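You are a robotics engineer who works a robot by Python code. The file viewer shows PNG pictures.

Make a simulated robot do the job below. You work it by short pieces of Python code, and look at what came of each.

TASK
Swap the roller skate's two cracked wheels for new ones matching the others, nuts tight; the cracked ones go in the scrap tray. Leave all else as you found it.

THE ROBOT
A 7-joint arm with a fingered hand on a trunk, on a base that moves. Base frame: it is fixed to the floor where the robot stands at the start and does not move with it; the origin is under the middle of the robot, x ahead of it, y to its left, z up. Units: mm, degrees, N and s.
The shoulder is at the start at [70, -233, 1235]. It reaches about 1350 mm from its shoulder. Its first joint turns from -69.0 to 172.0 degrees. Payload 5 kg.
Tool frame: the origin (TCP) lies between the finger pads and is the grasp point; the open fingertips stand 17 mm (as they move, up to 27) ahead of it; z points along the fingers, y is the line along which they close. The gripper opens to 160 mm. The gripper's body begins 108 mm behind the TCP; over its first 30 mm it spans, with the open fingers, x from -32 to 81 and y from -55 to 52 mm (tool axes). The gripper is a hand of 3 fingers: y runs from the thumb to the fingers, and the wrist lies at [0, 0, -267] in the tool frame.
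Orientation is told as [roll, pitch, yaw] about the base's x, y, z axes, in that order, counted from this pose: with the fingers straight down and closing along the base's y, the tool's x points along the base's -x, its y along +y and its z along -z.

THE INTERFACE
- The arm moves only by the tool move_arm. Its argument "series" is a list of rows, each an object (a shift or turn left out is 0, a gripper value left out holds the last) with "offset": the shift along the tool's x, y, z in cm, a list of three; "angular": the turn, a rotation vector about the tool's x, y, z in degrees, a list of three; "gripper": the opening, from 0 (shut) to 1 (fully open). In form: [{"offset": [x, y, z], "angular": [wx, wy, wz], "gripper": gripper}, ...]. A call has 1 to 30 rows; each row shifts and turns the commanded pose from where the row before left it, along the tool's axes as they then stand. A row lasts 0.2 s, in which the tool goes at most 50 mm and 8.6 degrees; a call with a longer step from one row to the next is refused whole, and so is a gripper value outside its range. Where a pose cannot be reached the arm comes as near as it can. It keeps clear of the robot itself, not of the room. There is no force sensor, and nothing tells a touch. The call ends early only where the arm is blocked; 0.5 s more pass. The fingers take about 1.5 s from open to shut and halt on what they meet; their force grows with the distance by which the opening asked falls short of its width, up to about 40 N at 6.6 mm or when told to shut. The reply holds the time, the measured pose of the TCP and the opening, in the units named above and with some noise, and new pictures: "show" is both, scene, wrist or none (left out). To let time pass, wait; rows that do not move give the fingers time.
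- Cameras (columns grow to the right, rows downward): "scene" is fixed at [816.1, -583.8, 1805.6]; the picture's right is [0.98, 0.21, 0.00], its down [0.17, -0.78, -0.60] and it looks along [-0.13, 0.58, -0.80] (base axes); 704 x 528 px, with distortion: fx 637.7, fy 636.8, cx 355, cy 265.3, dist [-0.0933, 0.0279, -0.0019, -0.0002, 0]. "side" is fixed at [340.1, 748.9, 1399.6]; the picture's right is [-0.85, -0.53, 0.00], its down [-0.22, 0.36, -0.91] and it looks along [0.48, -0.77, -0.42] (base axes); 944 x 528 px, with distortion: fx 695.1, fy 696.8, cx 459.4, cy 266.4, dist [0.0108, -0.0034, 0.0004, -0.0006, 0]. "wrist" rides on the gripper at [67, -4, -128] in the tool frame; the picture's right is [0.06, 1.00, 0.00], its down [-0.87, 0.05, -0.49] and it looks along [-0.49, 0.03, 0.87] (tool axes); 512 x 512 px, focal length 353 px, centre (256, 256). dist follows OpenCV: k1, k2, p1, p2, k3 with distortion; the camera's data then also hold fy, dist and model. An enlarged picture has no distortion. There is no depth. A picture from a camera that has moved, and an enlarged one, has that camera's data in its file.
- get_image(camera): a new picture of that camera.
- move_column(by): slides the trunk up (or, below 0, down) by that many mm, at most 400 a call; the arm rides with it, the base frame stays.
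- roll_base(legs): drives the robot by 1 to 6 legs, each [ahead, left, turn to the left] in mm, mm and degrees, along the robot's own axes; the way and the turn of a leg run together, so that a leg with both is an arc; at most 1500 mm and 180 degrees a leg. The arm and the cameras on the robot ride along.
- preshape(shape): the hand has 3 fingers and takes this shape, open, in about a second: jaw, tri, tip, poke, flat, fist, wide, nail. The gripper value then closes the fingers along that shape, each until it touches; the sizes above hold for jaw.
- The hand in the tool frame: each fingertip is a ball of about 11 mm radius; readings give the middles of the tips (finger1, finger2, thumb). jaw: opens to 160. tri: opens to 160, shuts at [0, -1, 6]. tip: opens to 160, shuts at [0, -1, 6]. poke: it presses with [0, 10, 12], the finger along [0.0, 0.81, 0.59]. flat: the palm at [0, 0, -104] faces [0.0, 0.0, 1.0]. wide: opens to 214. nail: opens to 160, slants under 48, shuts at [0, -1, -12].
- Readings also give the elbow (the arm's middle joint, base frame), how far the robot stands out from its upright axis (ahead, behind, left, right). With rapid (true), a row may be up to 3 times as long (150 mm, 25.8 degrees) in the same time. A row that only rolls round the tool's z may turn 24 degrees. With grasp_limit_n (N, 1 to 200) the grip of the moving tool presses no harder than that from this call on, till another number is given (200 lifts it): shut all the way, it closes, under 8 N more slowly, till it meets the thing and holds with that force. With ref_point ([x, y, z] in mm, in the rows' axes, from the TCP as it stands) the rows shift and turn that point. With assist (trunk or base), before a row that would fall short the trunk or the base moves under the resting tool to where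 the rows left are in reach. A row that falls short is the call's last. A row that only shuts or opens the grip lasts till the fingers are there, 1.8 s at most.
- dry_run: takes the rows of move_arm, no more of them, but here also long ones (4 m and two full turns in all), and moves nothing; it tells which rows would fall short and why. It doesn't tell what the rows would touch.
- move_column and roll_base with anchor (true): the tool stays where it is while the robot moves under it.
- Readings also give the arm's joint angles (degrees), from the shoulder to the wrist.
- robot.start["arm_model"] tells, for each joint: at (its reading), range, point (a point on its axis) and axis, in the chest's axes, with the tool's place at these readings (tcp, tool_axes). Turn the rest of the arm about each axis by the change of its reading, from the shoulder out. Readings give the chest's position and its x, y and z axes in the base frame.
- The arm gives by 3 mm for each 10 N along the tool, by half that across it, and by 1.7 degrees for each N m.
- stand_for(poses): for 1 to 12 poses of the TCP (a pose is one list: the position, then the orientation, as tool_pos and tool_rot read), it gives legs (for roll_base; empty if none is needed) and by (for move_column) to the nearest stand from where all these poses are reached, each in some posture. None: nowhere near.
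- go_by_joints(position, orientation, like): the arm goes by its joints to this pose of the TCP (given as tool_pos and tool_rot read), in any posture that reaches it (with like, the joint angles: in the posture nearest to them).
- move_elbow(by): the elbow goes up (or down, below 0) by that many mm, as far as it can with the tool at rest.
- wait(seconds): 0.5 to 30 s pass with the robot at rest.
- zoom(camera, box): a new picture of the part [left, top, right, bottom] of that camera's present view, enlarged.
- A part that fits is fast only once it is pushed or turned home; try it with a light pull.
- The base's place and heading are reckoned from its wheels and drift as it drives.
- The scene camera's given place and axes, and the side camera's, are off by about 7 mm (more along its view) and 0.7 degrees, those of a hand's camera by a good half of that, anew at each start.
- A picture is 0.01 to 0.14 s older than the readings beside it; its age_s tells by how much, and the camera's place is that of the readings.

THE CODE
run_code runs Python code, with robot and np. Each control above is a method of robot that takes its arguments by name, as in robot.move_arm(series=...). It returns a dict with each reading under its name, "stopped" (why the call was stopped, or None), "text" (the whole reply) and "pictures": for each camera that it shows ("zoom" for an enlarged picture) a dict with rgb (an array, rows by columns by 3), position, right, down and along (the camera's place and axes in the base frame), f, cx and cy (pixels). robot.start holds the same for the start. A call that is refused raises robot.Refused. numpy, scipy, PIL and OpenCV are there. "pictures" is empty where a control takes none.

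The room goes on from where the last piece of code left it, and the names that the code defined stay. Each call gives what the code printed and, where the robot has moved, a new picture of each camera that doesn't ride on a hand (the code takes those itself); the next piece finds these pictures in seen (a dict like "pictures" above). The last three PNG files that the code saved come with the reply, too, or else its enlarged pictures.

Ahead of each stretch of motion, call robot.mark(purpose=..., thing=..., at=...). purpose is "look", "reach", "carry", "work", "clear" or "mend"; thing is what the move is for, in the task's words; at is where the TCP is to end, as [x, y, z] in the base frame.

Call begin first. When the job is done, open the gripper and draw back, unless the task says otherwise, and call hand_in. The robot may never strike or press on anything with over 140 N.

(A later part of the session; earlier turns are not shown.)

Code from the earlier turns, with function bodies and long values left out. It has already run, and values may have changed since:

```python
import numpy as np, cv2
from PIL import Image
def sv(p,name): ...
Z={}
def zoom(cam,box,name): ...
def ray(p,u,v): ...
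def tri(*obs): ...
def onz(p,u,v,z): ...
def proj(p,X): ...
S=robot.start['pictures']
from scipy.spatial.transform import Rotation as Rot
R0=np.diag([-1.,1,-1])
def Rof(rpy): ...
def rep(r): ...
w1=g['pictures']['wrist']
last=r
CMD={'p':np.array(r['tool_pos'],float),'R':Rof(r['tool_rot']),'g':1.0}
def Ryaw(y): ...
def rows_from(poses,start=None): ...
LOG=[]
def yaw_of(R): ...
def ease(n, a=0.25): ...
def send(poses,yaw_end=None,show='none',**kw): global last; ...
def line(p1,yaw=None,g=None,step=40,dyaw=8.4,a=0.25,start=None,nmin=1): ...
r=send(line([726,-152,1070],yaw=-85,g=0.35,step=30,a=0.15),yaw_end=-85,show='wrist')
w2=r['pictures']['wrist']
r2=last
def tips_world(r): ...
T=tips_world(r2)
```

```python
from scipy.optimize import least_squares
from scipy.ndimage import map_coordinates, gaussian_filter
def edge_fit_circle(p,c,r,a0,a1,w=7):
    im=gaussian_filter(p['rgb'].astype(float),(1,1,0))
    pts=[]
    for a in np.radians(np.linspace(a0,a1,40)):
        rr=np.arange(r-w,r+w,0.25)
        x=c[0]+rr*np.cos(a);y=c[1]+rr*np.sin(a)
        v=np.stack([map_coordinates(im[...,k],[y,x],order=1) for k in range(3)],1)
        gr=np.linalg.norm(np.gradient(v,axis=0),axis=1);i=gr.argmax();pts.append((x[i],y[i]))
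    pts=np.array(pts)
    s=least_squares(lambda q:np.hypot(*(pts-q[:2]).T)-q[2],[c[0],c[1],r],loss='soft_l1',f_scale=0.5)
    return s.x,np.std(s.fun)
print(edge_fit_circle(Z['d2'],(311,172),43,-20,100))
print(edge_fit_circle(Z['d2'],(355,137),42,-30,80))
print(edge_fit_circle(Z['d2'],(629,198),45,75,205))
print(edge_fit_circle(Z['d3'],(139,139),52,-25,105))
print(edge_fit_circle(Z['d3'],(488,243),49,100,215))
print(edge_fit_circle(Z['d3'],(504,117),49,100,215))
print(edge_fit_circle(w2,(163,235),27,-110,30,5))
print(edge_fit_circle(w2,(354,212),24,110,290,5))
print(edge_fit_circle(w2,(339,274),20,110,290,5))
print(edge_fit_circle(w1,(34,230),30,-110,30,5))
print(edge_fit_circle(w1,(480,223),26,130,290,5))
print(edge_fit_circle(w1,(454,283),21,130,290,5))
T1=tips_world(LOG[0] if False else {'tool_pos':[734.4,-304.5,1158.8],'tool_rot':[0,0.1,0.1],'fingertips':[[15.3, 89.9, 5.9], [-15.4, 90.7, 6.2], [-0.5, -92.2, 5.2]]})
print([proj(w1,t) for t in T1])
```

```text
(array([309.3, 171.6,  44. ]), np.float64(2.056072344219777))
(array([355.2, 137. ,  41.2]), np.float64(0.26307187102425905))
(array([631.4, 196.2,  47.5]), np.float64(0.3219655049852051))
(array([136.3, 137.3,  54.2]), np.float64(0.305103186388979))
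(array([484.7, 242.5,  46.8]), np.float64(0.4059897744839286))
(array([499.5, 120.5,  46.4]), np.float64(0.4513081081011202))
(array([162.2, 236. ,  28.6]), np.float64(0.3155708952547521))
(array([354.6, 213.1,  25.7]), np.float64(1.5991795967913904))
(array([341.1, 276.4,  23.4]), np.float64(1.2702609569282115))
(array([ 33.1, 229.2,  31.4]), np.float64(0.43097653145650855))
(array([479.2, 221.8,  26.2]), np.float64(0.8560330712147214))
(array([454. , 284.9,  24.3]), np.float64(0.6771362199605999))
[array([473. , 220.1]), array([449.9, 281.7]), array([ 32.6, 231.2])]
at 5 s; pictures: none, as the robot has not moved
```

```python
def toolaxes_from_wrist(p):
    return np.stack([p['right'],p['down'],p['along']],1)
def corr(p,x):
    # x: 3 shift (camera axes, mm), 3 rot (camera axes, deg)
    A=np.stack([p['right'],p['down'],p['along']],1)
    U,_,Vt=np.linalg.svd(A);A=U@Vt
    q=dict(p);q['position']=np.array(p['position'])+A@x[:3]
    B=A@Rot.from_rotvec(x[3:6],degrees=True).as_matrix()
    q['right'],q['down'],q['along']=B.T
    return q
# observations: (cam, pic, point(name or array), uv, sigma_mm)
OBS=[]
def ob(cam,p,pt,uv,s=0.3): OBS.append((cam,{k:v for k,v in p.items() if k!='rgb'},pt,np.array(uv,float),s))
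for t,uv in zip(T,[(309.5,171.6),(355.2,137),(631.4,196.2)]): ob('side',Z['d2'],t,uv,0.5)
for t,uv in zip(T,[(499.5,120.5),(484.7,242.5),(136.3,137.3)]): ob('scene',Z['d3'],t,uv,0.6)
for t,uv in zip(T,[(354.6,213.1),(341.1,276.4),(162.2,236)]): ob('wrist',w2,t,uv,0.5)
for t,uv in zip(T1,[(479.2,221.8),(454,284.9),(33.1,229.2)]): ob('wrist',w1,t,uv,0.6)
ob('side',Z['d2'],'nF',(472.5,347.5));ob('scene',Z['d3'],'nF',(319,302.5));ob('wrist',Z['d1'],'nF',(255,313));ob('wrist',Z['c1'],'nF',(257.5,261),0.6)
ob('scene',Z['a2'],'nF',(342,186));ob('side',Z['a3'],'nF',(618,78))
ob('scene',Z['a1'],'nH',(343,179));ob('side',Z['a3'],'nH',(346,293))
ob('scene',Z['a5'],'rN',(381,322));ob('side',Z['a4'],'rN',(373,92))
ob('scene',Z['a5'],'rF',(283,112));ob('side',Z['a4'],'rF',(325,266))
ob('scene',Z['a5'],'bN',(74,274));ob('side',Z['a4'],'bN',(605,180))
ob('scene',Z['z2'],'bF',(189,121));ob('side',Z['a4'],'bF',(571,369))
ob('scene',Z['a5'],'pb',(562,196),.5);ob('side',Z['a4'],'pb',(111,219),.5)
ob('scene',Z['z2'],'bc',(35,371),.8);ob('side',Z['a4'],'bc',(927,241),.8)
ob('scene',Z['z1'],'sc',(199,511),.8);ob('side',Z['z3'],'sc',(628,281),.8);ob('wrist',w1,'sc',(326.5,86.5),1.2)
ob('scene',S['scene'],'tc',(266,470),1.5);ob('side',Z['z3'],'tc',(791,283),1);ob('wrist',w1,'tc',(267.5,0.5),1.5)
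CAM={}
PT={}
def bundle(verbose=True):
    names=sorted({o[2] for o in OBS if isinstance(o[2],str)})
    cams=['scene','side','wrist']
    x0=np.zeros(18+3*len(names))
    for i,n in enumerate(names):
        x0[18+3*i:21+3*i]=tri(*[(o[1],*o[3]) for o in OBS if isinstance(o[2],str) and o[2]==n])[0]
    def res(x):
        out=[]
        for cam,p,pt,uv,s in OBS:
            q=corr(p,x[6*cams.index(cam):][:6])
            X=x[18+3*names.index(pt):][:3] if isinstance(pt,str) else pt
            d=(X-q['position'])@q['along']
            out+=list((proj(q,X)-uv)*d/p['f']/s)
        for i,k in enumerate([1,1,0.55]):
            out+=list(x[6*i:6*i+6]/(k*np.array([4,4,7,.5,.5,.5])))
        return np.array(out)
    s=least_squares(res,x0,loss='soft_l1',f_scale=2)
    cov=np.linalg.inv(s.jac.T@s.jac)
    for i,c in enumerate(cams): CAM[c]=s.x[6*i:6*i+6]; print(c,np.round(CAM[c],2).tolist())
    for i,n in enumerate(names):
        PT[n]=s.x[18+3*i:21+3*i]; print(n,PT[n],np.sqrt(np.diag(cov))[18+3*i:21+3*i])
    if verbose: print(np.round(s.fun,1).tolist())
bundle()
```

```text
scene [-0.58, -1.84, -9.4, -0.15, 0.21, 0.11]
side [2.8, -1.32, 2.3, 0.3, 0.19, 0.15]
wrist [-2.51, -0.46, 1.83, 0.1, 0.28, -0.33]
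bF [662.7 282.6 892.2] [1.6 2.1 1.6]
bN [700.6 207.1 892.4] [1.3 1.8 1.3]
bc [618.7 143.  858.6] [1.4 1.8 1.5]
nF [ 725.  -157.8 1018.1] [0.3 0.3 0.4]
nH [ 722.1   -3.1 1018.1] [0.6 0.8 0.6]
pb [837.3 285.5 873.6] [1.7 2.2 1.7]
rF [750.3 284.4 892. ] [1.6 2.1 1.6]
rN [791.2 208.3 892. ] [1.4 1.8 1.4]
sc [ 688.1 -230.9  863. ] [0.8 0.9 1.3]
tc [ 615.5 -300.4  850.5] [1.1 1.3 1.7]
[0.7, 0.2, 0.7, 0.1, 0.4, -0.1, 0.2, -0.5, -0.2, 0.1, -0.4, -0.3, -0.2, -0.6, -1.4, -0.4, 1.0, -0.5, 0.3, 0.7, 1.0, -0.1, 0.4, 1.4, -0.9, -0.2, -0.0, 0.1, -1.1, 0.3, 0.4, -0.9, 0.1, 0.2, -0.4, 0.0, 0.1, -0.0, 0.1, 0.0, 0.2, -0.1, 0.2, 0.1, -0.4, 0.2, -0.4, -0.1, 0.0, -0.0, 0.0, 0.0, 0.1, -0.0, 0.1, 0.0, 0.0, -0.0, 0.1, 0.0, 0.3, -0.0, 0.3, 0.0, 0.1, 0.1, 0.3, 0.0, 0.2, 0.2, -0.7, 0.4, -0.3, -0.1, 0.5, 0.1, -0.1, -0.5, -1.3, -0.3, 0.4, 0.2, 0.7, -0.3, 0.3, 0.6, 0.4, 0.3, -1.1, -0.2, 0.5, 0.4, 1.0, -1.2]
at 5 s; pictures: none, as the robot has not moved
```

```python
def C(cam,p): return corr(p,CAM[cam])
print('rim',tri((C('wrist',Z['d1']),303,76),(C('side',Z['d2']),418,436)),tri((C('wrist',Z['d1']),90,153),(C('side',Z['d2']),535,435)))
print('inner',tri((C('wrist',Z['d1']),280,150),(C('side',Z['d2']),415,420)),tri((C('wrist',Z['d1']),143,204),(C('side',Z['d2']),515,417)))
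def err(): return np.array(last['tool_pos'])-CMD['p']
E=err()
tgt=np.array([725.0,-157.8,1021.0])
P=line(tgt-E+[0,0,22],g=0.235,step=12,a=0)
P+=line(tgt-E,g=0.235,step=8,a=0.3,start=(P[-1][0],-85,0.235))
r=send(P,show='wrist'); w3=r['pictures']['wrist']; sv(w3,'w3.png')
zoom('side',[505,190,605,278],'e1');zoom('wrist',[156,160,356,360],'e2')
```

```text
rim (array([ 726.9, -130.7, 1003.2]), [0.6, 0.6]) (array([ 701.2, -144.5, 1004.1]), [0.2, 0.2])
inner (array([ 728.2, -139. , 1004.3]), [2.5, 2.5]) (array([ 709. , -149.9, 1005.3]), [0.2, 0.2])
t 7.3 stopped None pos [727.9, -156.0, 1021.7] rot [0.0, -0.1, -85.1] open 37.1
   tips [[15.1, 29.0, 5.7], [-15.0, 29.1, 5.3], [0.2, -31.0, 4.2]] q [-42.6, 138.9, 49.7, 131.3, -63.7, 21.5, 167.8]
   cmd [ 728.6 -159.3 1019.3] -85 err [-0.7  3.3  2.4]
e1 (523, 944, 3) {'position': array([ 340. ,  748.9, 1399.6]), 'right': array([-0.9, -0.5,  0. ]), 'down': array([-0.2,  0.4, -0.9]), 'along': array([ 0.5, -0.8, -0.4]), 'f': 4141.4, 'cx': -97.7, 'cy': 453.8, 'age_s': 0.032}
e2 (512, 512, 3) {'position': array([ 717.2,  -89.8, 1149.7]), 'right': array([1. , 0.1, 0. ]), 'down': array([ 0.1, -0.9,  0.5]), 'along': array([ 0.1, -0.5, -0.9]), 'f': 904.2, 'cx': 256.0, 'cy': 245.8, 'age_s': 0.029}
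at 7 s; pictures: scene, side, w3.png, e1.png, e2.png
```

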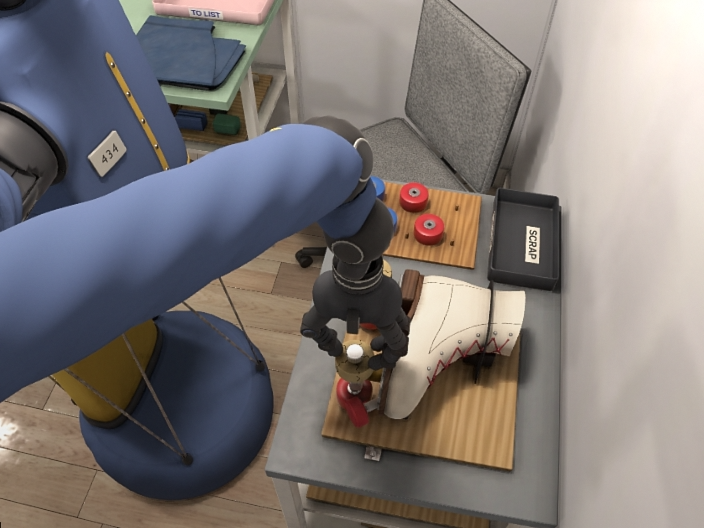

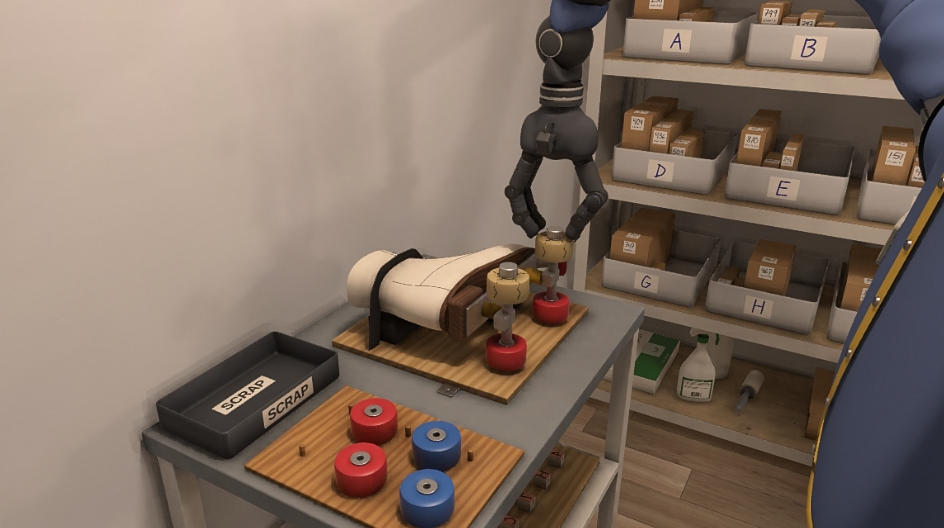

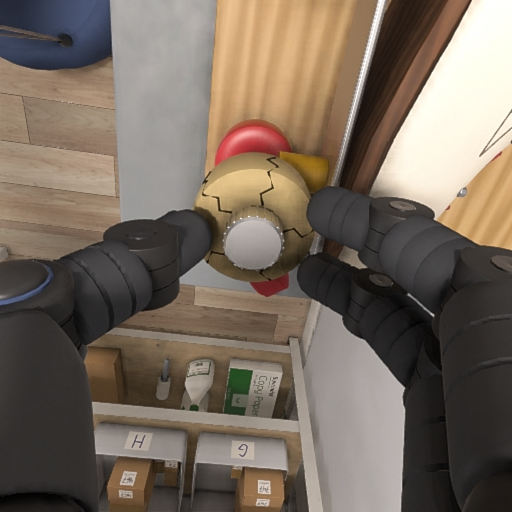

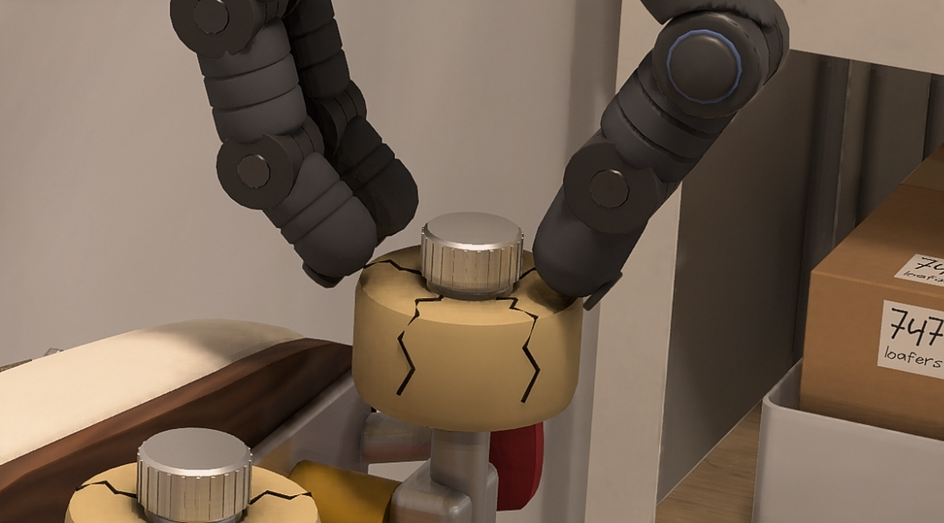

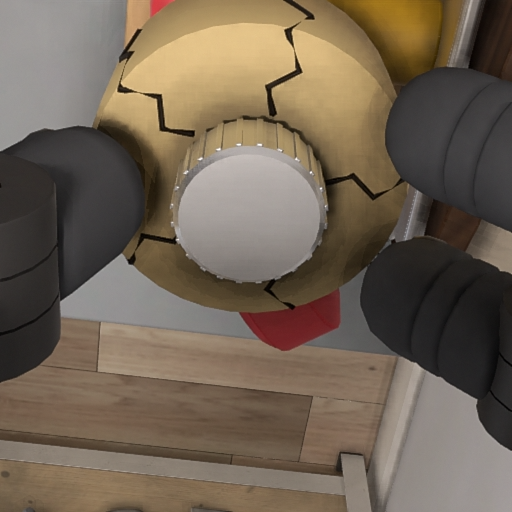

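```python
r3=last
print(r3['text'])
print(onz(C('wrist',Z['e2']),249,214,1018.1), tri((C('wrist',Z['e2']),249,214),(C('side',Z['e1']),472.5,228.5)))
T3=tips_world(r3);print(T3)
print([proj(C('side',Z['e1']),t) for t in T3])
print(edge_fit_circle(Z['e1'],(334,235),43,-20,60))
print(edge_fit_circle(Z['e1'],(376,200),41,-30,60))
print(edge_fit_circle(Z['e1'],(580,250),47,150,215))
print([proj(C('wrist',Z['e2']),t) for t in T3])
print(edge_fit_circle(Z['e2'],(72,200),73,-100,50))
print(edge_fit_circle(Z['e2'],(450,134),66,100,270))
print(edge_fit_circle(Z['e2'],(420,295),59,100,270))
for l in LOG: print(l['chest position'],l['chest axes'],l['robot x, y, heading'],l['trunk travel left (down, up)'])
```

```text
time: 7.3
tool_pos: [727.9, -156.0, 1021.7]
tool_rot: [0.0, -0.1, -85.1]
opening: 37.1
shape: jaw
fingertips: [[15.1, 29.0, 5.7], [-15.0, 29.1, 5.3], [0.2, -31.0, 4.2]]
joint angles: [-42.6, 138.9, 49.7, 131.3, -63.7, 21.5, 167.8]
elbow: [537.5, -509.1, 1541.0]
joints allow a turn about the tool's z of: [0.0, -340.0]
trunk travel left (down, up): [-625.0, 315.0]
robot x, y, heading: [146.6, 69.7, 0.1]
stands out: [657.0, 280.0, 280.0, 685.0]
chest position: [152.9, 67.4, 1233.3]
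chest axes: [[1.0, 0.0004, -0.0036], [-0.0003, 1.0, 0.004], [0.0036, -0.004, 1.0]]
[ 724.6 -157.2 1018.1] (array([ 724.5, -157.1, 1018.3]), [0.1, 0.1])
[[ 755.5 -138.5 1016. ]
 [ 758.2 -168.5 1016.4]
 [ 697.  -158.5 1017.5]]
[array([327.8, 236.9]), array([370.1, 196.8]), array([575.8, 251.1])]
(array([337.3, 236.4,  39.5]), np.float64(2.041164018835594))
(array([378.8, 197.5,  39.2]), np.float64(0.239880952467635))
(array([588.9, 251.2,  56.5]), np.float64(0.8927649649849492))
[array([462.9, 129.3]), array([432.3, 293.3]), array([ 78. , 195.8])]
(array([ 73.2, 199. ,  72.8]), np.float64(2.239634127644382))
(array([452. , 133. ,  67.4]), np.float64(0.9557955306594527))
(array([420.6, 296.6,  60.5]), np.float64(1.429349676058848))
[153.0, 66.9, 1235.5] [[1.0, 0.0004, -0.0035], [-0.0004, 1.0, 0.0039], [0.0035, -0.0039, 1.0]] [146.6, 69.7, 0.1] [-625.0, 315.0]
[152.9, 67.4, 1233.3] [[1.0, 0.0004, -0.0036], [-0.0003, 1.0, 0.004], [0.0036, -0.004, 1.0]] [146.6, 69.7, 0.1] [-625.0, 315.0]
at 7 s; pictures: none, as the robot has not moved
```

```python
nF=np.array([724.7,-157.4,1018.1])
d=np.array([nF[0],nF[1],1021.0])-np.array(last['tool_pos'])
r=send([(CMD['p']+d,CMD['R'],None)])
if np.linalg.norm((np.array(r['tool_pos'])-nF)[:2])<1.5:
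    r=send([(CMD['p'],CMD['R'],0.0)],show='wrist')
    zoom('side',[505,190,605,278],'e1');zoom('wrist',[156,160,356,360],'e2')
```

```text
t 7.9 stopped None pos [724.3, -158.7, 1020.8] rot [0.0, -0.1, -85.1] open 37.7
   tips [[14.7, 30.0, 6.1], [-15.0, 29.1, 5.3], [0.2, -31.0, 4.2]] q [-42.5, 138.5, 49.6, 131.7, -63.6, 21.3, 167.9]
   cmd [ 725.4 -160.7 1018.6] -85 err [-1.1  2.   2.2]
t 8.6 stopped None pos [723.0, -157.7, 1020.9] rot [0.0, -0.1, -85.1] open 30.4
   tips [[14.7, 30.0, 6.1], [-15.2, 30.2, 5.5], [0.2, -24.1, 5.1]] q [-42.5, 138.5, 49.6, 131.8, -63.7, 21.4, 167.9]
   cmd [ 725.4 -160.7 1018.6] -85 err [-2.4  3.   2.3]
e1 (523, 944, 3) {'position': array([ 340. ,  748.9, 1399.6]), 'right': array([-0.9, -0.5,  0. ]), 'down': array([-0.2,  0.4, -0.9]), 'along': array([ 0.5, -0.8, -0.4]), 'f': 4141.4, 'cx': -97.7, 'cy': 453.8, 'age_s': 0.028}
e2 (512, 512, 3) {'position': array([ 712.4,  -92.2, 1149.6]), 'right': array([ 1. ,  0.1, -0. ]), 'down': array([ 0.1, -0.9,  0.5]), 'along': array([ 0.1, -0.5, -0.9]), 'f': 904.2, 'cx': 256.0, 'cy': 245.8, 'age_s': 0.025}
at 9 s; pictures: scene, side, e1.png, e2.png
```

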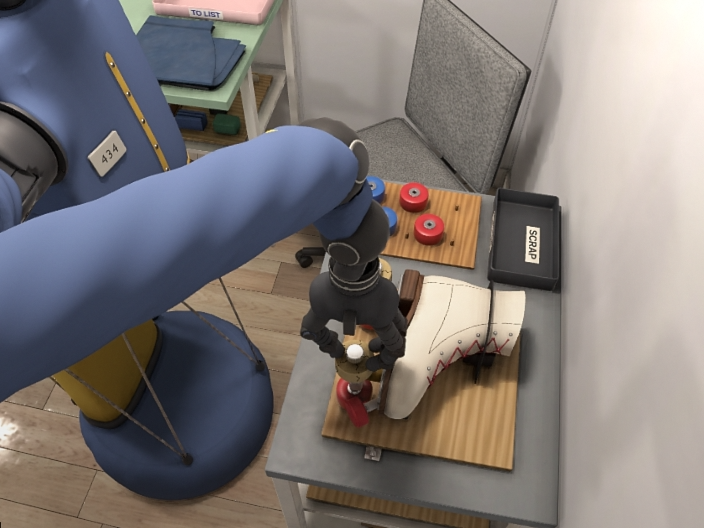

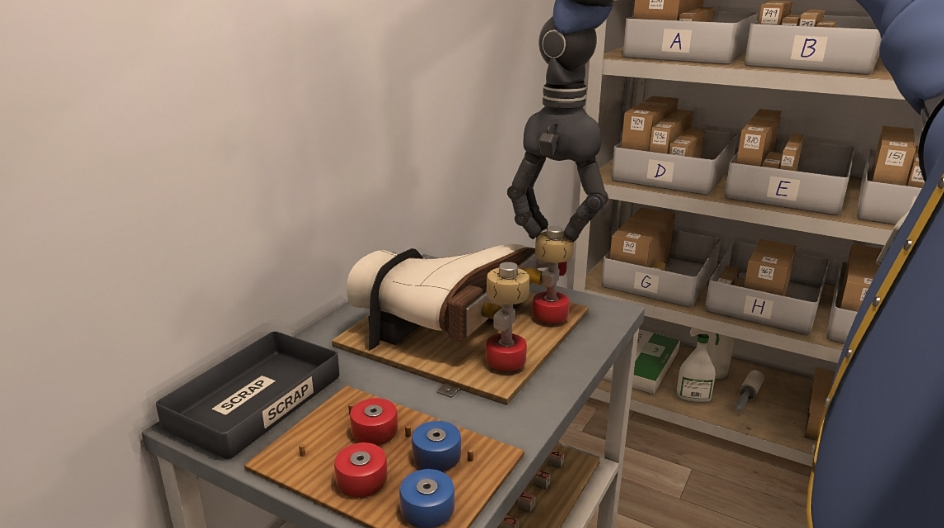

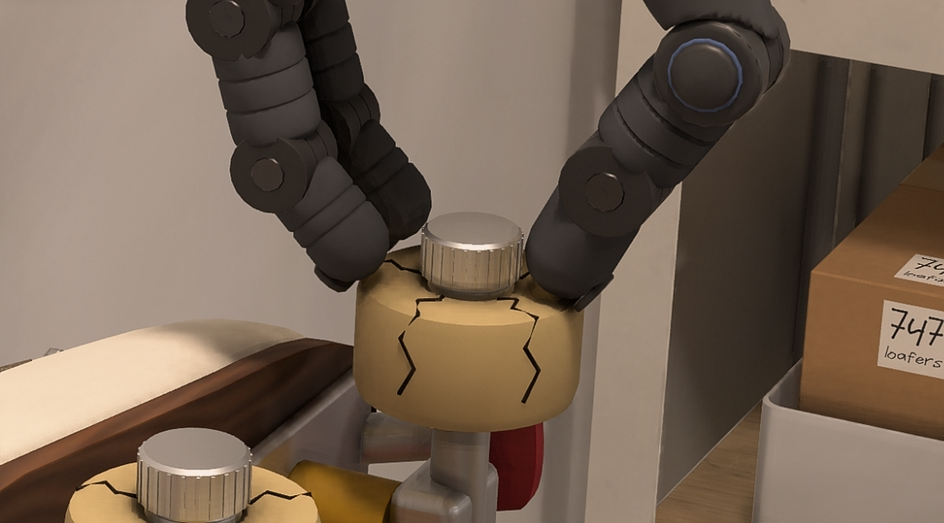

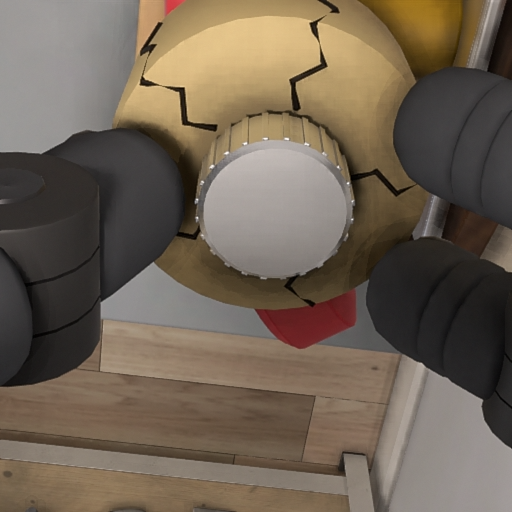

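```python
p=zoom('side',[520,205,590,265],'e3')
im=Image.fromarray(p['rgb']); print(im.size)
zoom('scene',[320,320,400,380],'e4')
a=np.array(im.crop((280,130,660,340)).resize((1140,630),Image.LANCZOS)).astype(float)
Image.fromarray((255*(a/255)**0.6).astype(np.uint8)).save('e3b.png')
print(last['text'])
```

```text
e3 (523, 944, 3) {'position': array([ 340. ,  748.9, 1399.6]), 'right': array([-0.9, -0.5,  0. ]), 'down': array([-0.2,  0.4, -0.9]), 'along': array([ 0.5, -0.8, -0.4]), 'f': 6069.9, 'cx': -363.0, 'cy': 535.1, 'age_s': 0.028}
(944, 523)
e4 (525, 704, 3) {'position': array([ 816.1, -583.8, 1805.6]), 'right': array([1. , 0.2, 0. ]), 'down': array([ 0.2, -0.8, -0.6]), 'along': array([-0.1,  0.6, -0.8]), 'f': 5527.4, 'cx': 308.1, 'cy': -475.3, 'age_s': 0.04}
time: 8.6
tool_pos: [723.0, -157.7, 1020.9]
tool_rot: [0.0, -0.1, -85.1]
opening: 30.4
shape: jaw
fingertips: [[14.7, 30.0, 6.1], [-15.2, 30.2, 5.5], [0.2, -24.1, 5.1]]
joint angles: [-42.5, 138.5, 49.6, 131.8, -63.7, 21.4, 167.9]
elbow: [532.7, -509.7, 1543.3]
joints allow a turn about the tool's z of: [0.0, -340.0]
trunk travel left (down, up): [-625.0, 315.0]
robot x, y, heading: [146.6, 69.7, 0.1]
stands out: [654.0, 280.0, 280.0, 687.0]
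chest position: [152.8, 67.4, 1233.3]
chest axes: [[1.0, 0.0003, -0.0035], [-0.0003, 1.0, 0.0041], [0.0035, -0.004, 1.0]]
at 9 s; pictures: e3.png, e4.png, e3b.png
```

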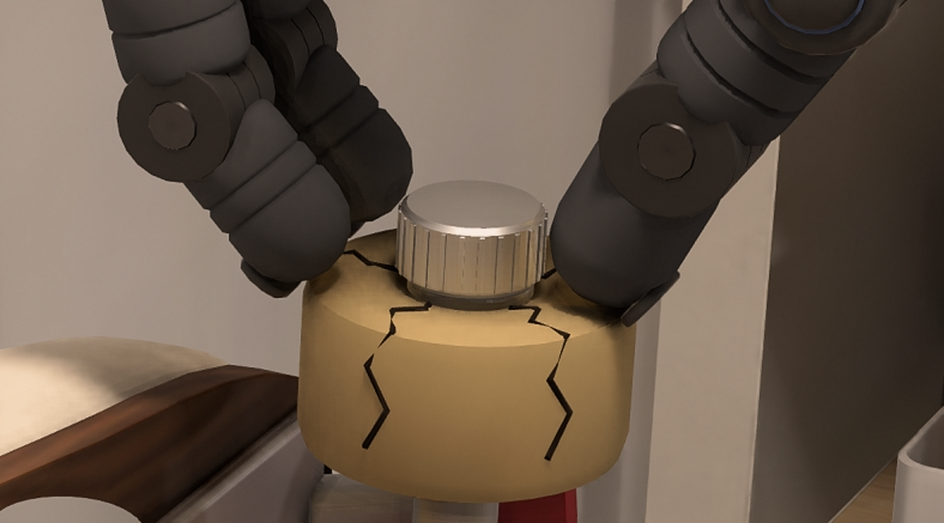

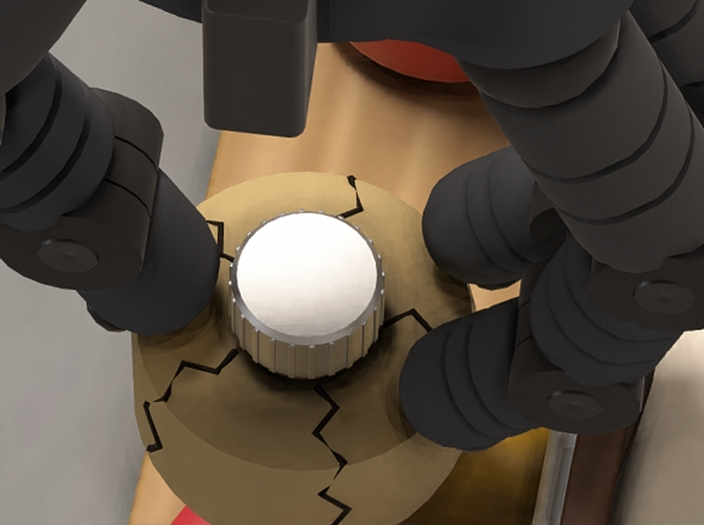

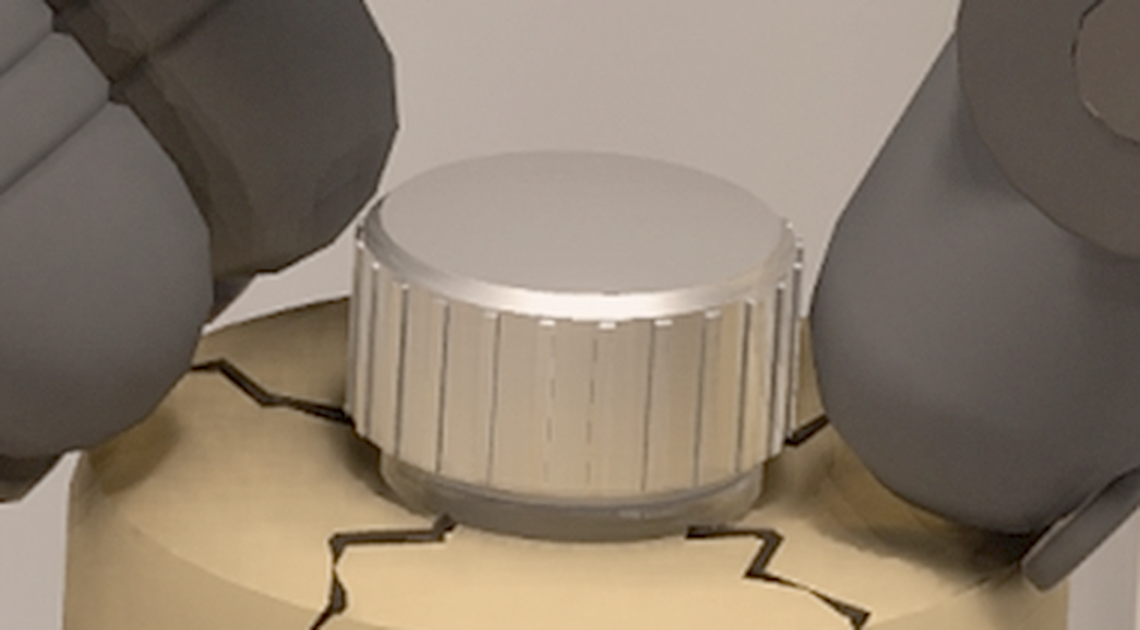

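```python
robot.mark(purpose='mend',thing='nut of the front cracked wheel',at=[724.7,-157.4,1022.3])
p0=CMD['p'].copy()
r=send([(p0,CMD['R'],0.23),(p0+[0.3,0.3,1.5],CMD['R'],0.23),(p0+[0.3,0.3,1.5],CMD['R'],0.23),(p0+[0.3,0.3,1.5],CMD['R'],0.0)],show='wrist')
zoom('side',[520,205,590,265],'e3');zoom('wrist',[156,160,356,360],'e2')
```

```text
t 10.6 stopped None pos [724.8, -157.7, 1021.9] rot [0.0, -0.1, -85.1] open 30.4
   tips [[15.0, 29.3, 5.5], [-14.6, 29.0, 7.1], [-0.7, -24.5, 4.9]] q [-42.4, 138.5, 49.6, 131.7, -63.7, 21.5, 167.9]
   cmd [ 725.7 -160.4 1020.1] -85 err [-0.9  2.7  1.8]
e3 (523, 944, 3) {'position': array([ 340. ,  748.9, 1399.6]), 'right': array([-0.9, -0.5,  0. ]), 'down': array([-0.2,  0.4, -0.9]), 'along': array([ 0.5, -0.8, -0.4]), 'f': 6069.9, 'cx': -363.0, 'cy': 535.1, 'age_s': 0.039}
e2 (512, 512, 3) {'position': array([ 712.8,  -91.3, 1149.5]), 'right': array([1. , 0.1, 0. ]), 'down': array([ 0.1, -0.9,  0.5]), 'along': array([ 0.1, -0.5, -0.9]), 'f': 904.2, 'cx': 256.0, 'cy': 245.8, 'age_s': 0.036}
at 11 s; pictures: scene, side, e3.png, e2.png
```

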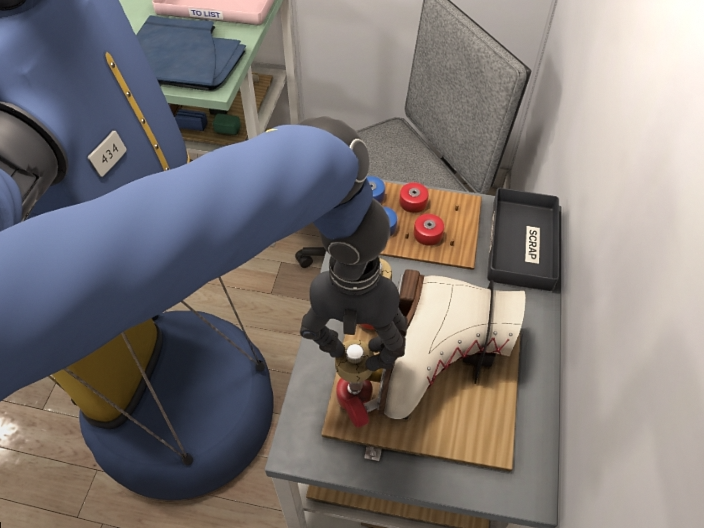

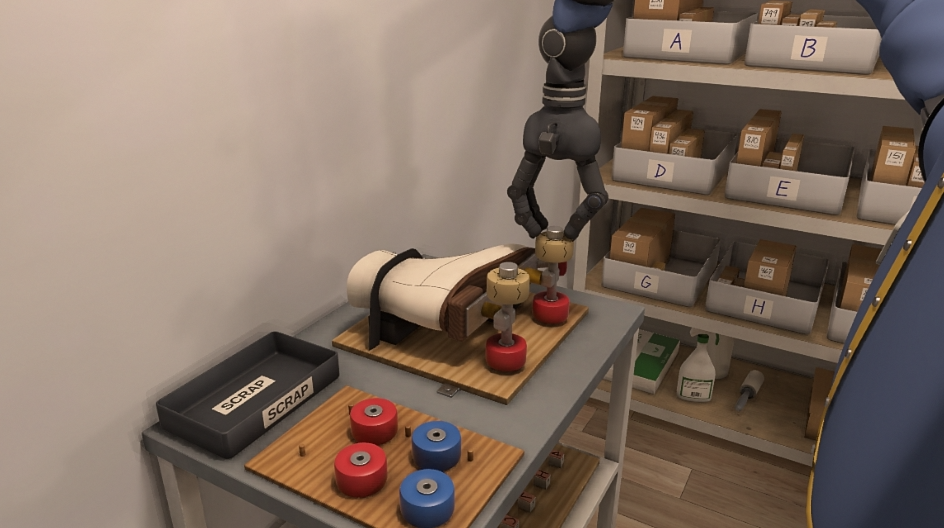

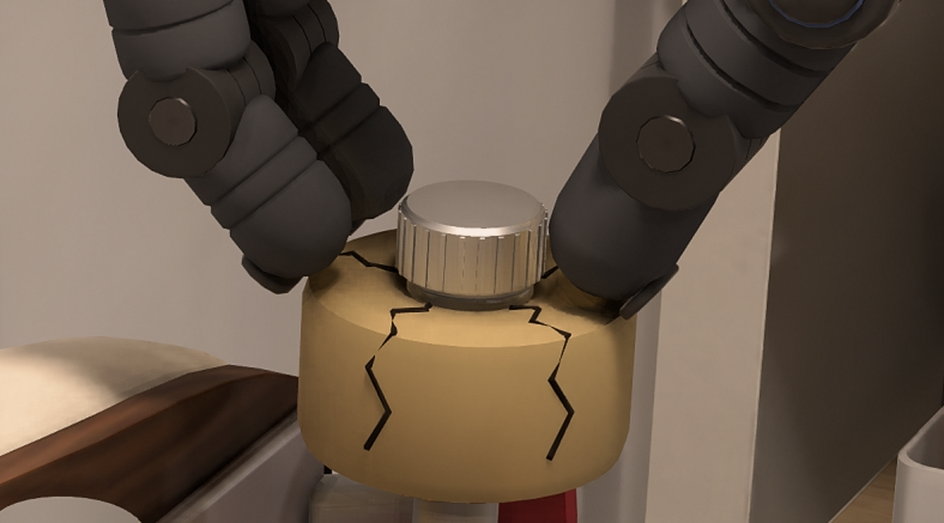

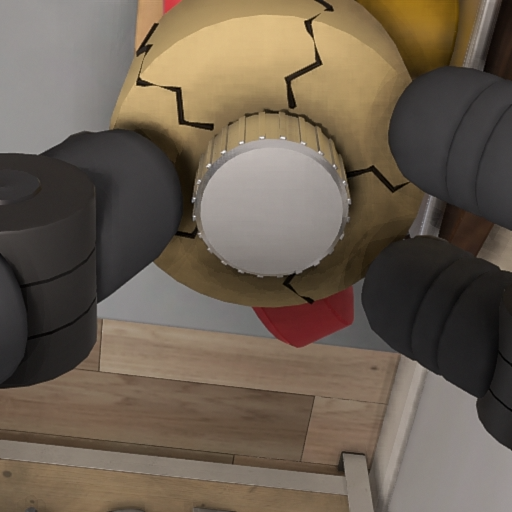

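```python
robot.mark(purpose='mend',thing='nut of the front cracked wheel',at=[724.7,-157.4,1024])
p0=CMD['p'].copy(); p1=p0+[0,0,2.1]
r=send([(p0,CMD['R'],0.23),(p1,CMD['R'],0.23),(p1,CMD['R'],0.23),(p1,CMD['R'],0.0)],show='wrist')
zoom('side',[520,205,590,265],'e3');zoom('wrist',[156,160,356,360],'e2')
```

```text
t 13.0 stopped None pos [723.8, -158.1, 1023.2] rot [0.0, -0.1, -85.1] open 14.8
   tips [[15.0, 16.4, 7.1], [-15.4, 16.2, 7.1], [-0.1, -22.1, 5.0]] q [-42.2, 138.5, 49.6, 131.7, -63.7, 21.7, 167.8]
   cmd [ 725.7 -160.4 1022.2] -85 err [-1.9  2.3  1. ]
e3 (523, 944, 3) {'position': array([ 340. ,  748.9, 1399.6]), 'right': array([-0.9, -0.5,  0. ]), 'down': array([-0.2,  0.4, -0.9]), 'along': array([ 0.5, -0.8, -0.4]), 'f': 6069.9, 'cx': -363.0, 'cy': 535.1, 'age_s': 0.049}
e2 (512, 512, 3) {'position': array([ 713.5,  -92.1, 1151.3]), 'right': array([ 1. ,  0.1, -0. ]), 'down': array([ 0.1, -0.9,  0.5]), 'along': array([ 0.1, -0.5, -0.9]), 'f': 904.2, 'cx': 256.0, 'cy': 245.8, 'age_s': 0.046}
at 13 s; pictures: scene, side, e3.png, e2.png
```

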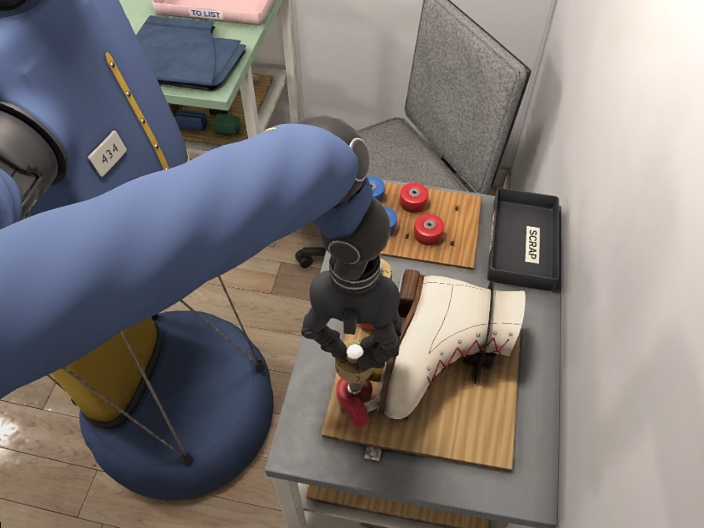

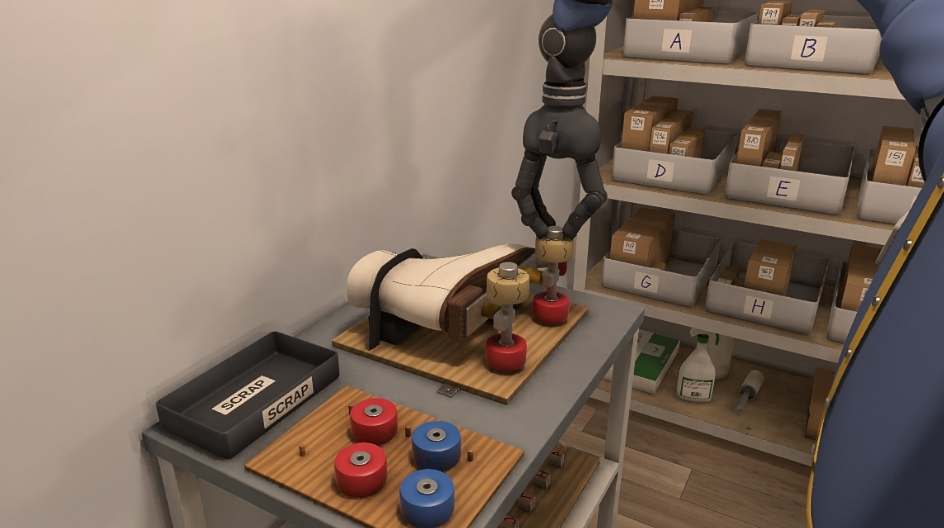

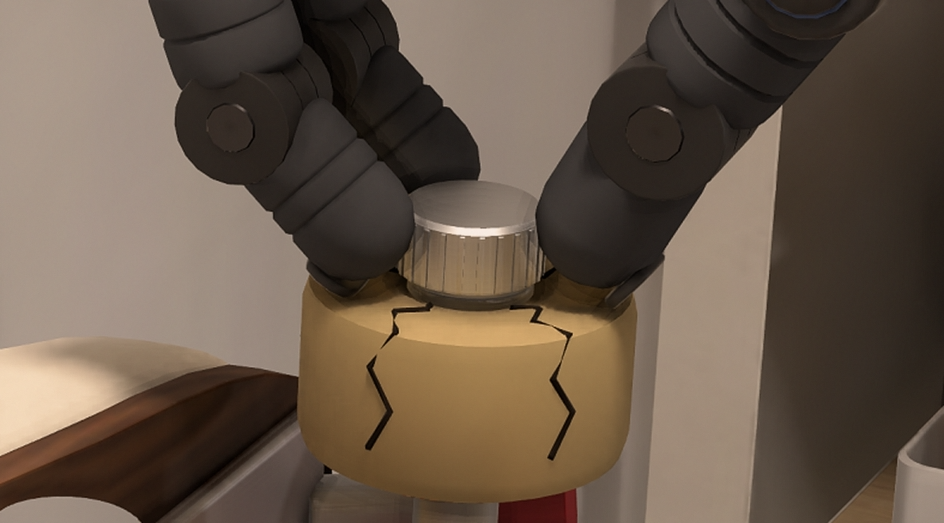

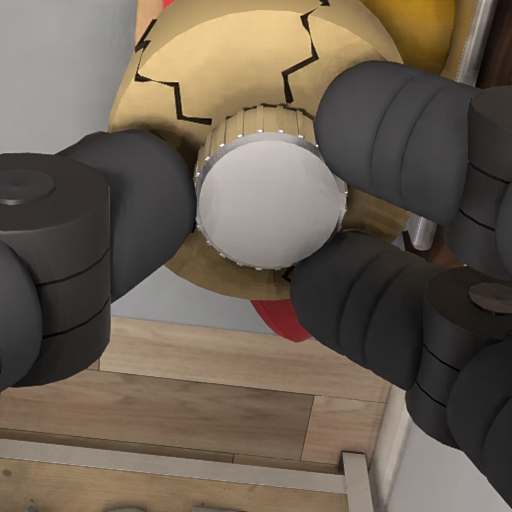

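```python
def roll(dyaw,dz=0,step=23.5,first=None,a=0.2):
    n=1
    while True:
        s=ease(n,a)
        if np.diff(np.r_[0,s]).max()*abs(dyaw)<=step: break
        n+=1
    return [(CMD['p']+[0,0,dz*k],Ryaw(CMD['yaw']+dyaw*k),None) for k in s]
base_e3=Z['e3']['rgb'].copy()
robot.mark(purpose='work',thing='nut of the front cracked wheel',at=[724.7,-157.4,1024])
try:
    r=send(roll(170,dz=0.6),yaw_end=CMD['yaw']+170,show='wrist')
except robot.Refused as e:
    print('refused',e)
    r=send(roll(170),yaw_end=CMD['yaw']+170,show='wrist')
zoom('side',[520,205,590,265],'e3');zoom('wrist',[156,160,356,360],'e2')
```

```text
t 15.4 stopped None pos [726.5, -154.3, 1028.6] rot [-0.4, -0.2, 84.8] open 9.9
   tips [[15.3, 13.0, 5.4], [-14.7, 5.7, 4.1], [0.5, -9.0, -0.2]] q [-40.3, 139.6, 47.3, 131.5, -61.4, 22.1, -1.8]
   cmd [ 725.7 -160.4 1022.8] 85 err [0.8 6.1 5.8]
e3 (523, 944, 3) {'position': array([ 340. ,  748.9, 1399.6]), 'right': array([-0.9, -0.5,  0. ]), 'down': array([-0.2,  0.4, -0.9]), 'along': array([ 0.5, -0.8, -0.4]), 'f': 6069.9, 'cx': -363.0, 'cy': 535.1, 'age_s': 0.052}
e2 (512, 512, 3) {'position': array([ 724.1, -223. , 1155.8]), 'right': array([-1.,  0., -0.]), 'down': array([0. , 0.9, 0.5]), 'along': array([ 0. ,  0.5, -0.9]), 'f': 904.2, 'cx': 256.0, 'cy': 245.8, 'age_s': 0.049}
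at 15 s; pictures: scene, side, e3.png, e2.png
```

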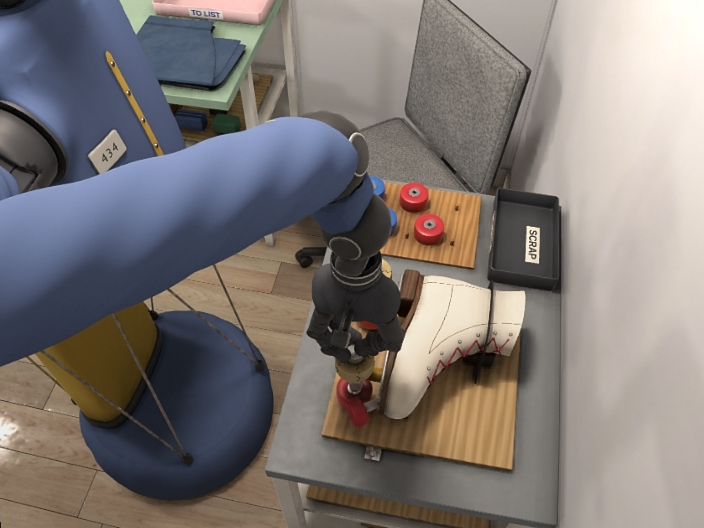

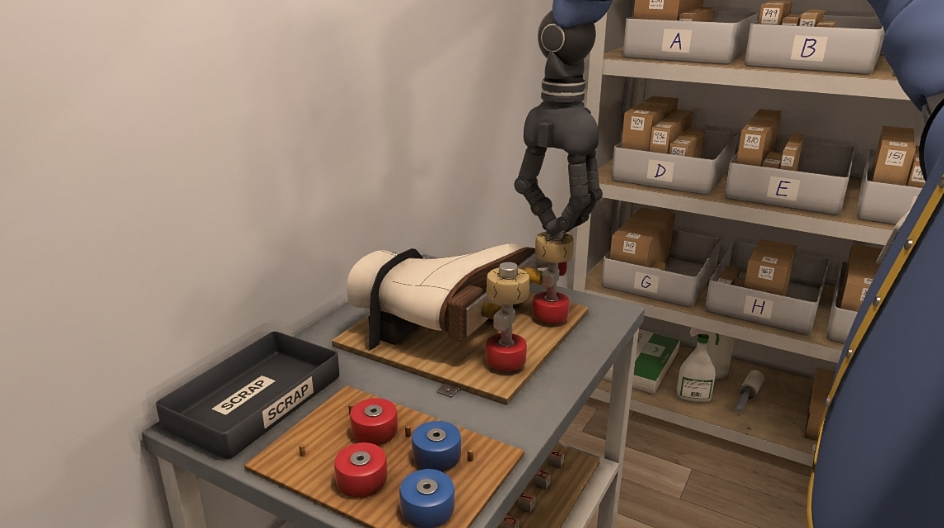

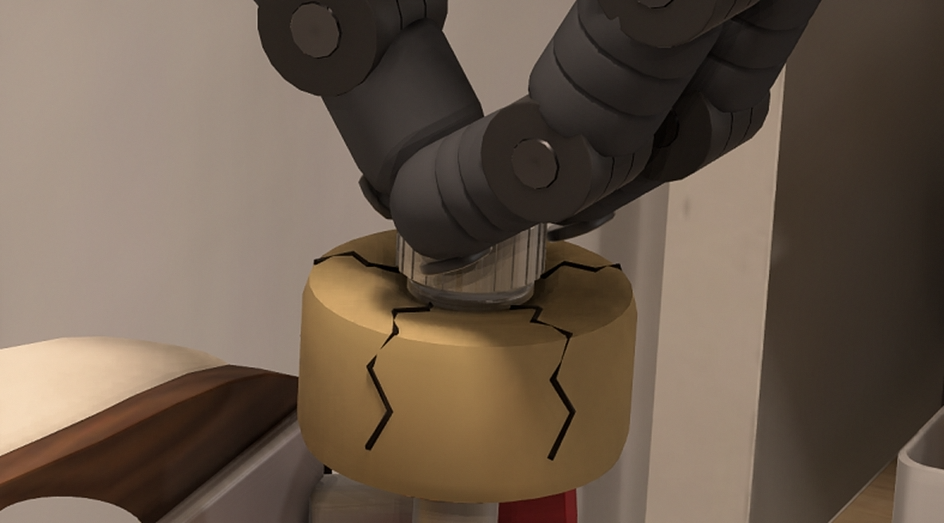

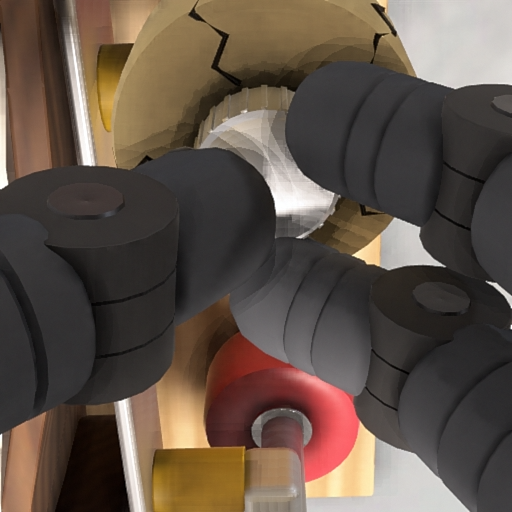

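```python
def circ(c,r,z,n=90):
    a=np.linspace(0,2*np.pi,n,endpoint=False); return np.c_[c[0]+r*np.cos(a),c[1]+r*np.sin(a),np.full(n,z)]
def overlay(p,cam,circs,name,crop=None,sc=2,rgb=None,gamma=0.7):
    q=C(cam,p); im=(255*((p['rgb'] if rgb is None else rgb)/255.)**gamma).astype(np.uint8)
    x0,y0,x1,y1=crop or (0,0,im.shape[1],im.shape[0])
    im=cv2.resize(im[y0:y1,x0:x1],None,fx=sc,fy=sc,interpolation=cv2.INTER_CUBIC)
    for pts,col in circs:
        for X in pts:
            u=(proj(q,X)-[x0,y0]+0.5)*sc-0.5
            cv2.circle(im,(int(round(u[0])),int(round(u[1]))),1,col,-1)
    Image.fromarray(im).save(name); return im
n0=PT['nF']
cs=[(circ(n0,11.5,1018.1),(255,0,0)),(circ(n0,12.5,1005.3),(0,255,0)),(circ(n0,28.5,1003),(0,0,255)),(circ(n0,28.5,973),(0,0,255))]
overlay(Z['e3'],'side',cs,'o1.png',crop=(270,130,680,520),rgb=base_e3)
a=np.vstack([base_e3[225:325,380:570],Z['e3']['rgb'][225:325,380:570]])
Image.fromarray((255*(cv2.resize(a,None,fx=5,fy=5,interpolation=cv2.INTER_CUBIC)/255.)**0.6).astype(np.uint8)).save('o2.png')
```

```text
at 15 s; pictures: o1.png, o2.png
```

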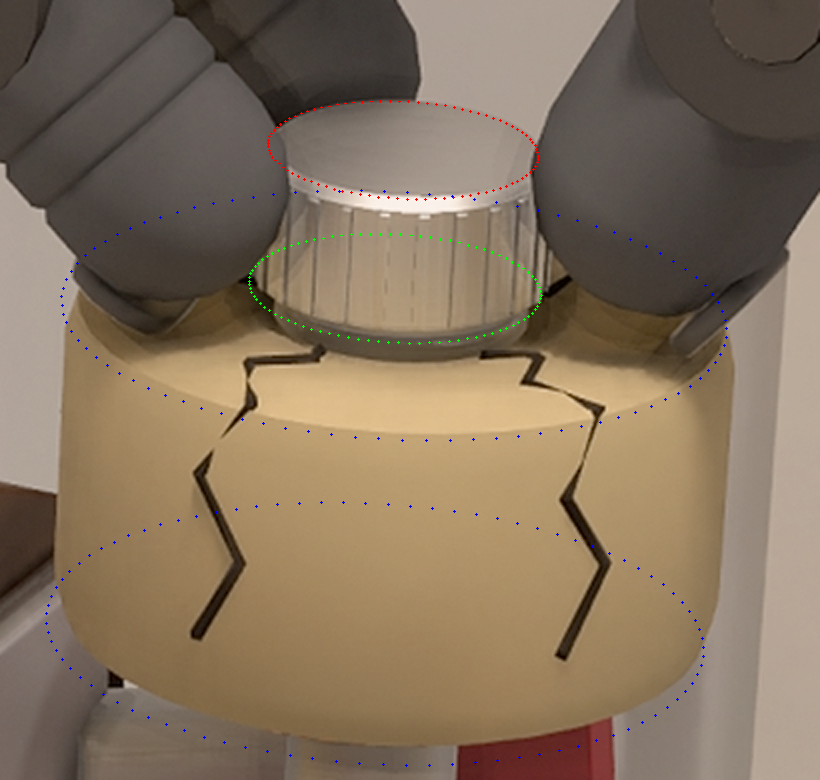

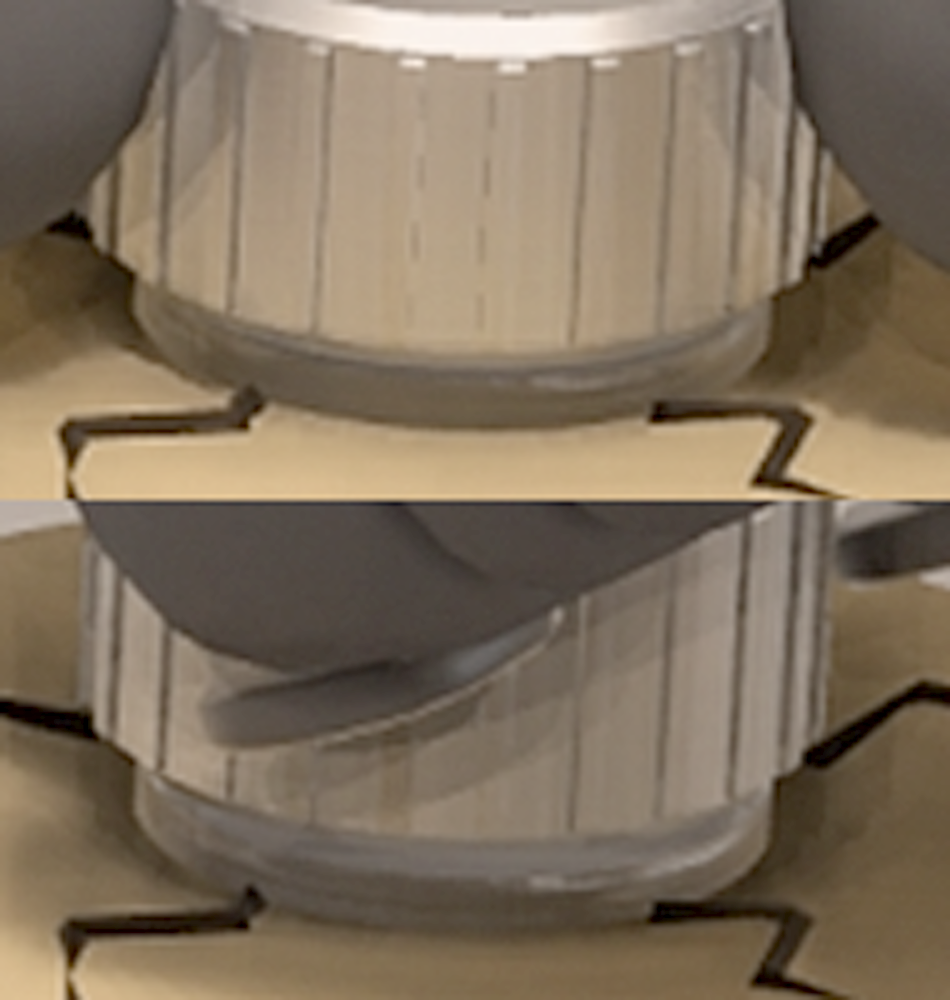

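```python
robot.mark(purpose='mend',thing='nut of the front cracked wheel',at=[724.7,-157.4,1027])
p0=CMD['p'].copy()
r=send([(p0+[0,0,3],CMD['R'],0.1),(p0+[0,0,4],CMD['R'],0.22),(p0+[0,0,4],CMD['R'],0.22)],show='wrist')
zoom('side',[520,205,590,265],'e3');zoom('wrist',[156,160,356,360],'e2')
```

```text
t 16.5 stopped None pos [723.5, -157.5, 1028.0] rot [0.3, -0.1, 84.6] open 36.6
   tips [[15.3, 28.8, 6.2], [-14.6, 29.3, 5.6], [0.0, -31.6, 4.7]] q [-40.2, 139.6, 47.2, 131.6, -61.5, 22.6, -1.8]
   cmd [ 725.7 -160.4 1026.8] 85 err [-2.2  2.9  1.2]
e3 (523, 944, 3) {'position': array([ 340. ,  748.9, 1399.6]), 'right': array([-0.9, -0.5,  0. ]), 'down': array([-0.2,  0.4, -0.9]), 'along': array([ 0.5, -0.8, -0.4]), 'f': 6069.9, 'cx': -363.0, 'cy': 535.1, 'age_s': 0.022}
e2 (512, 512, 3) {'position': array([ 721.2, -224.5, 1156. ]), 'right': array([-1.,  0.,  0.]), 'down': array([0. , 0.9, 0.5]), 'along': array([ 0. ,  0.5, -0.9]), 'f': 904.2, 'cx': 256.0, 'cy': 245.8, 'age_s': 0.053}
at 17 s; pictures: scene, side, e3.png, e2.png
```

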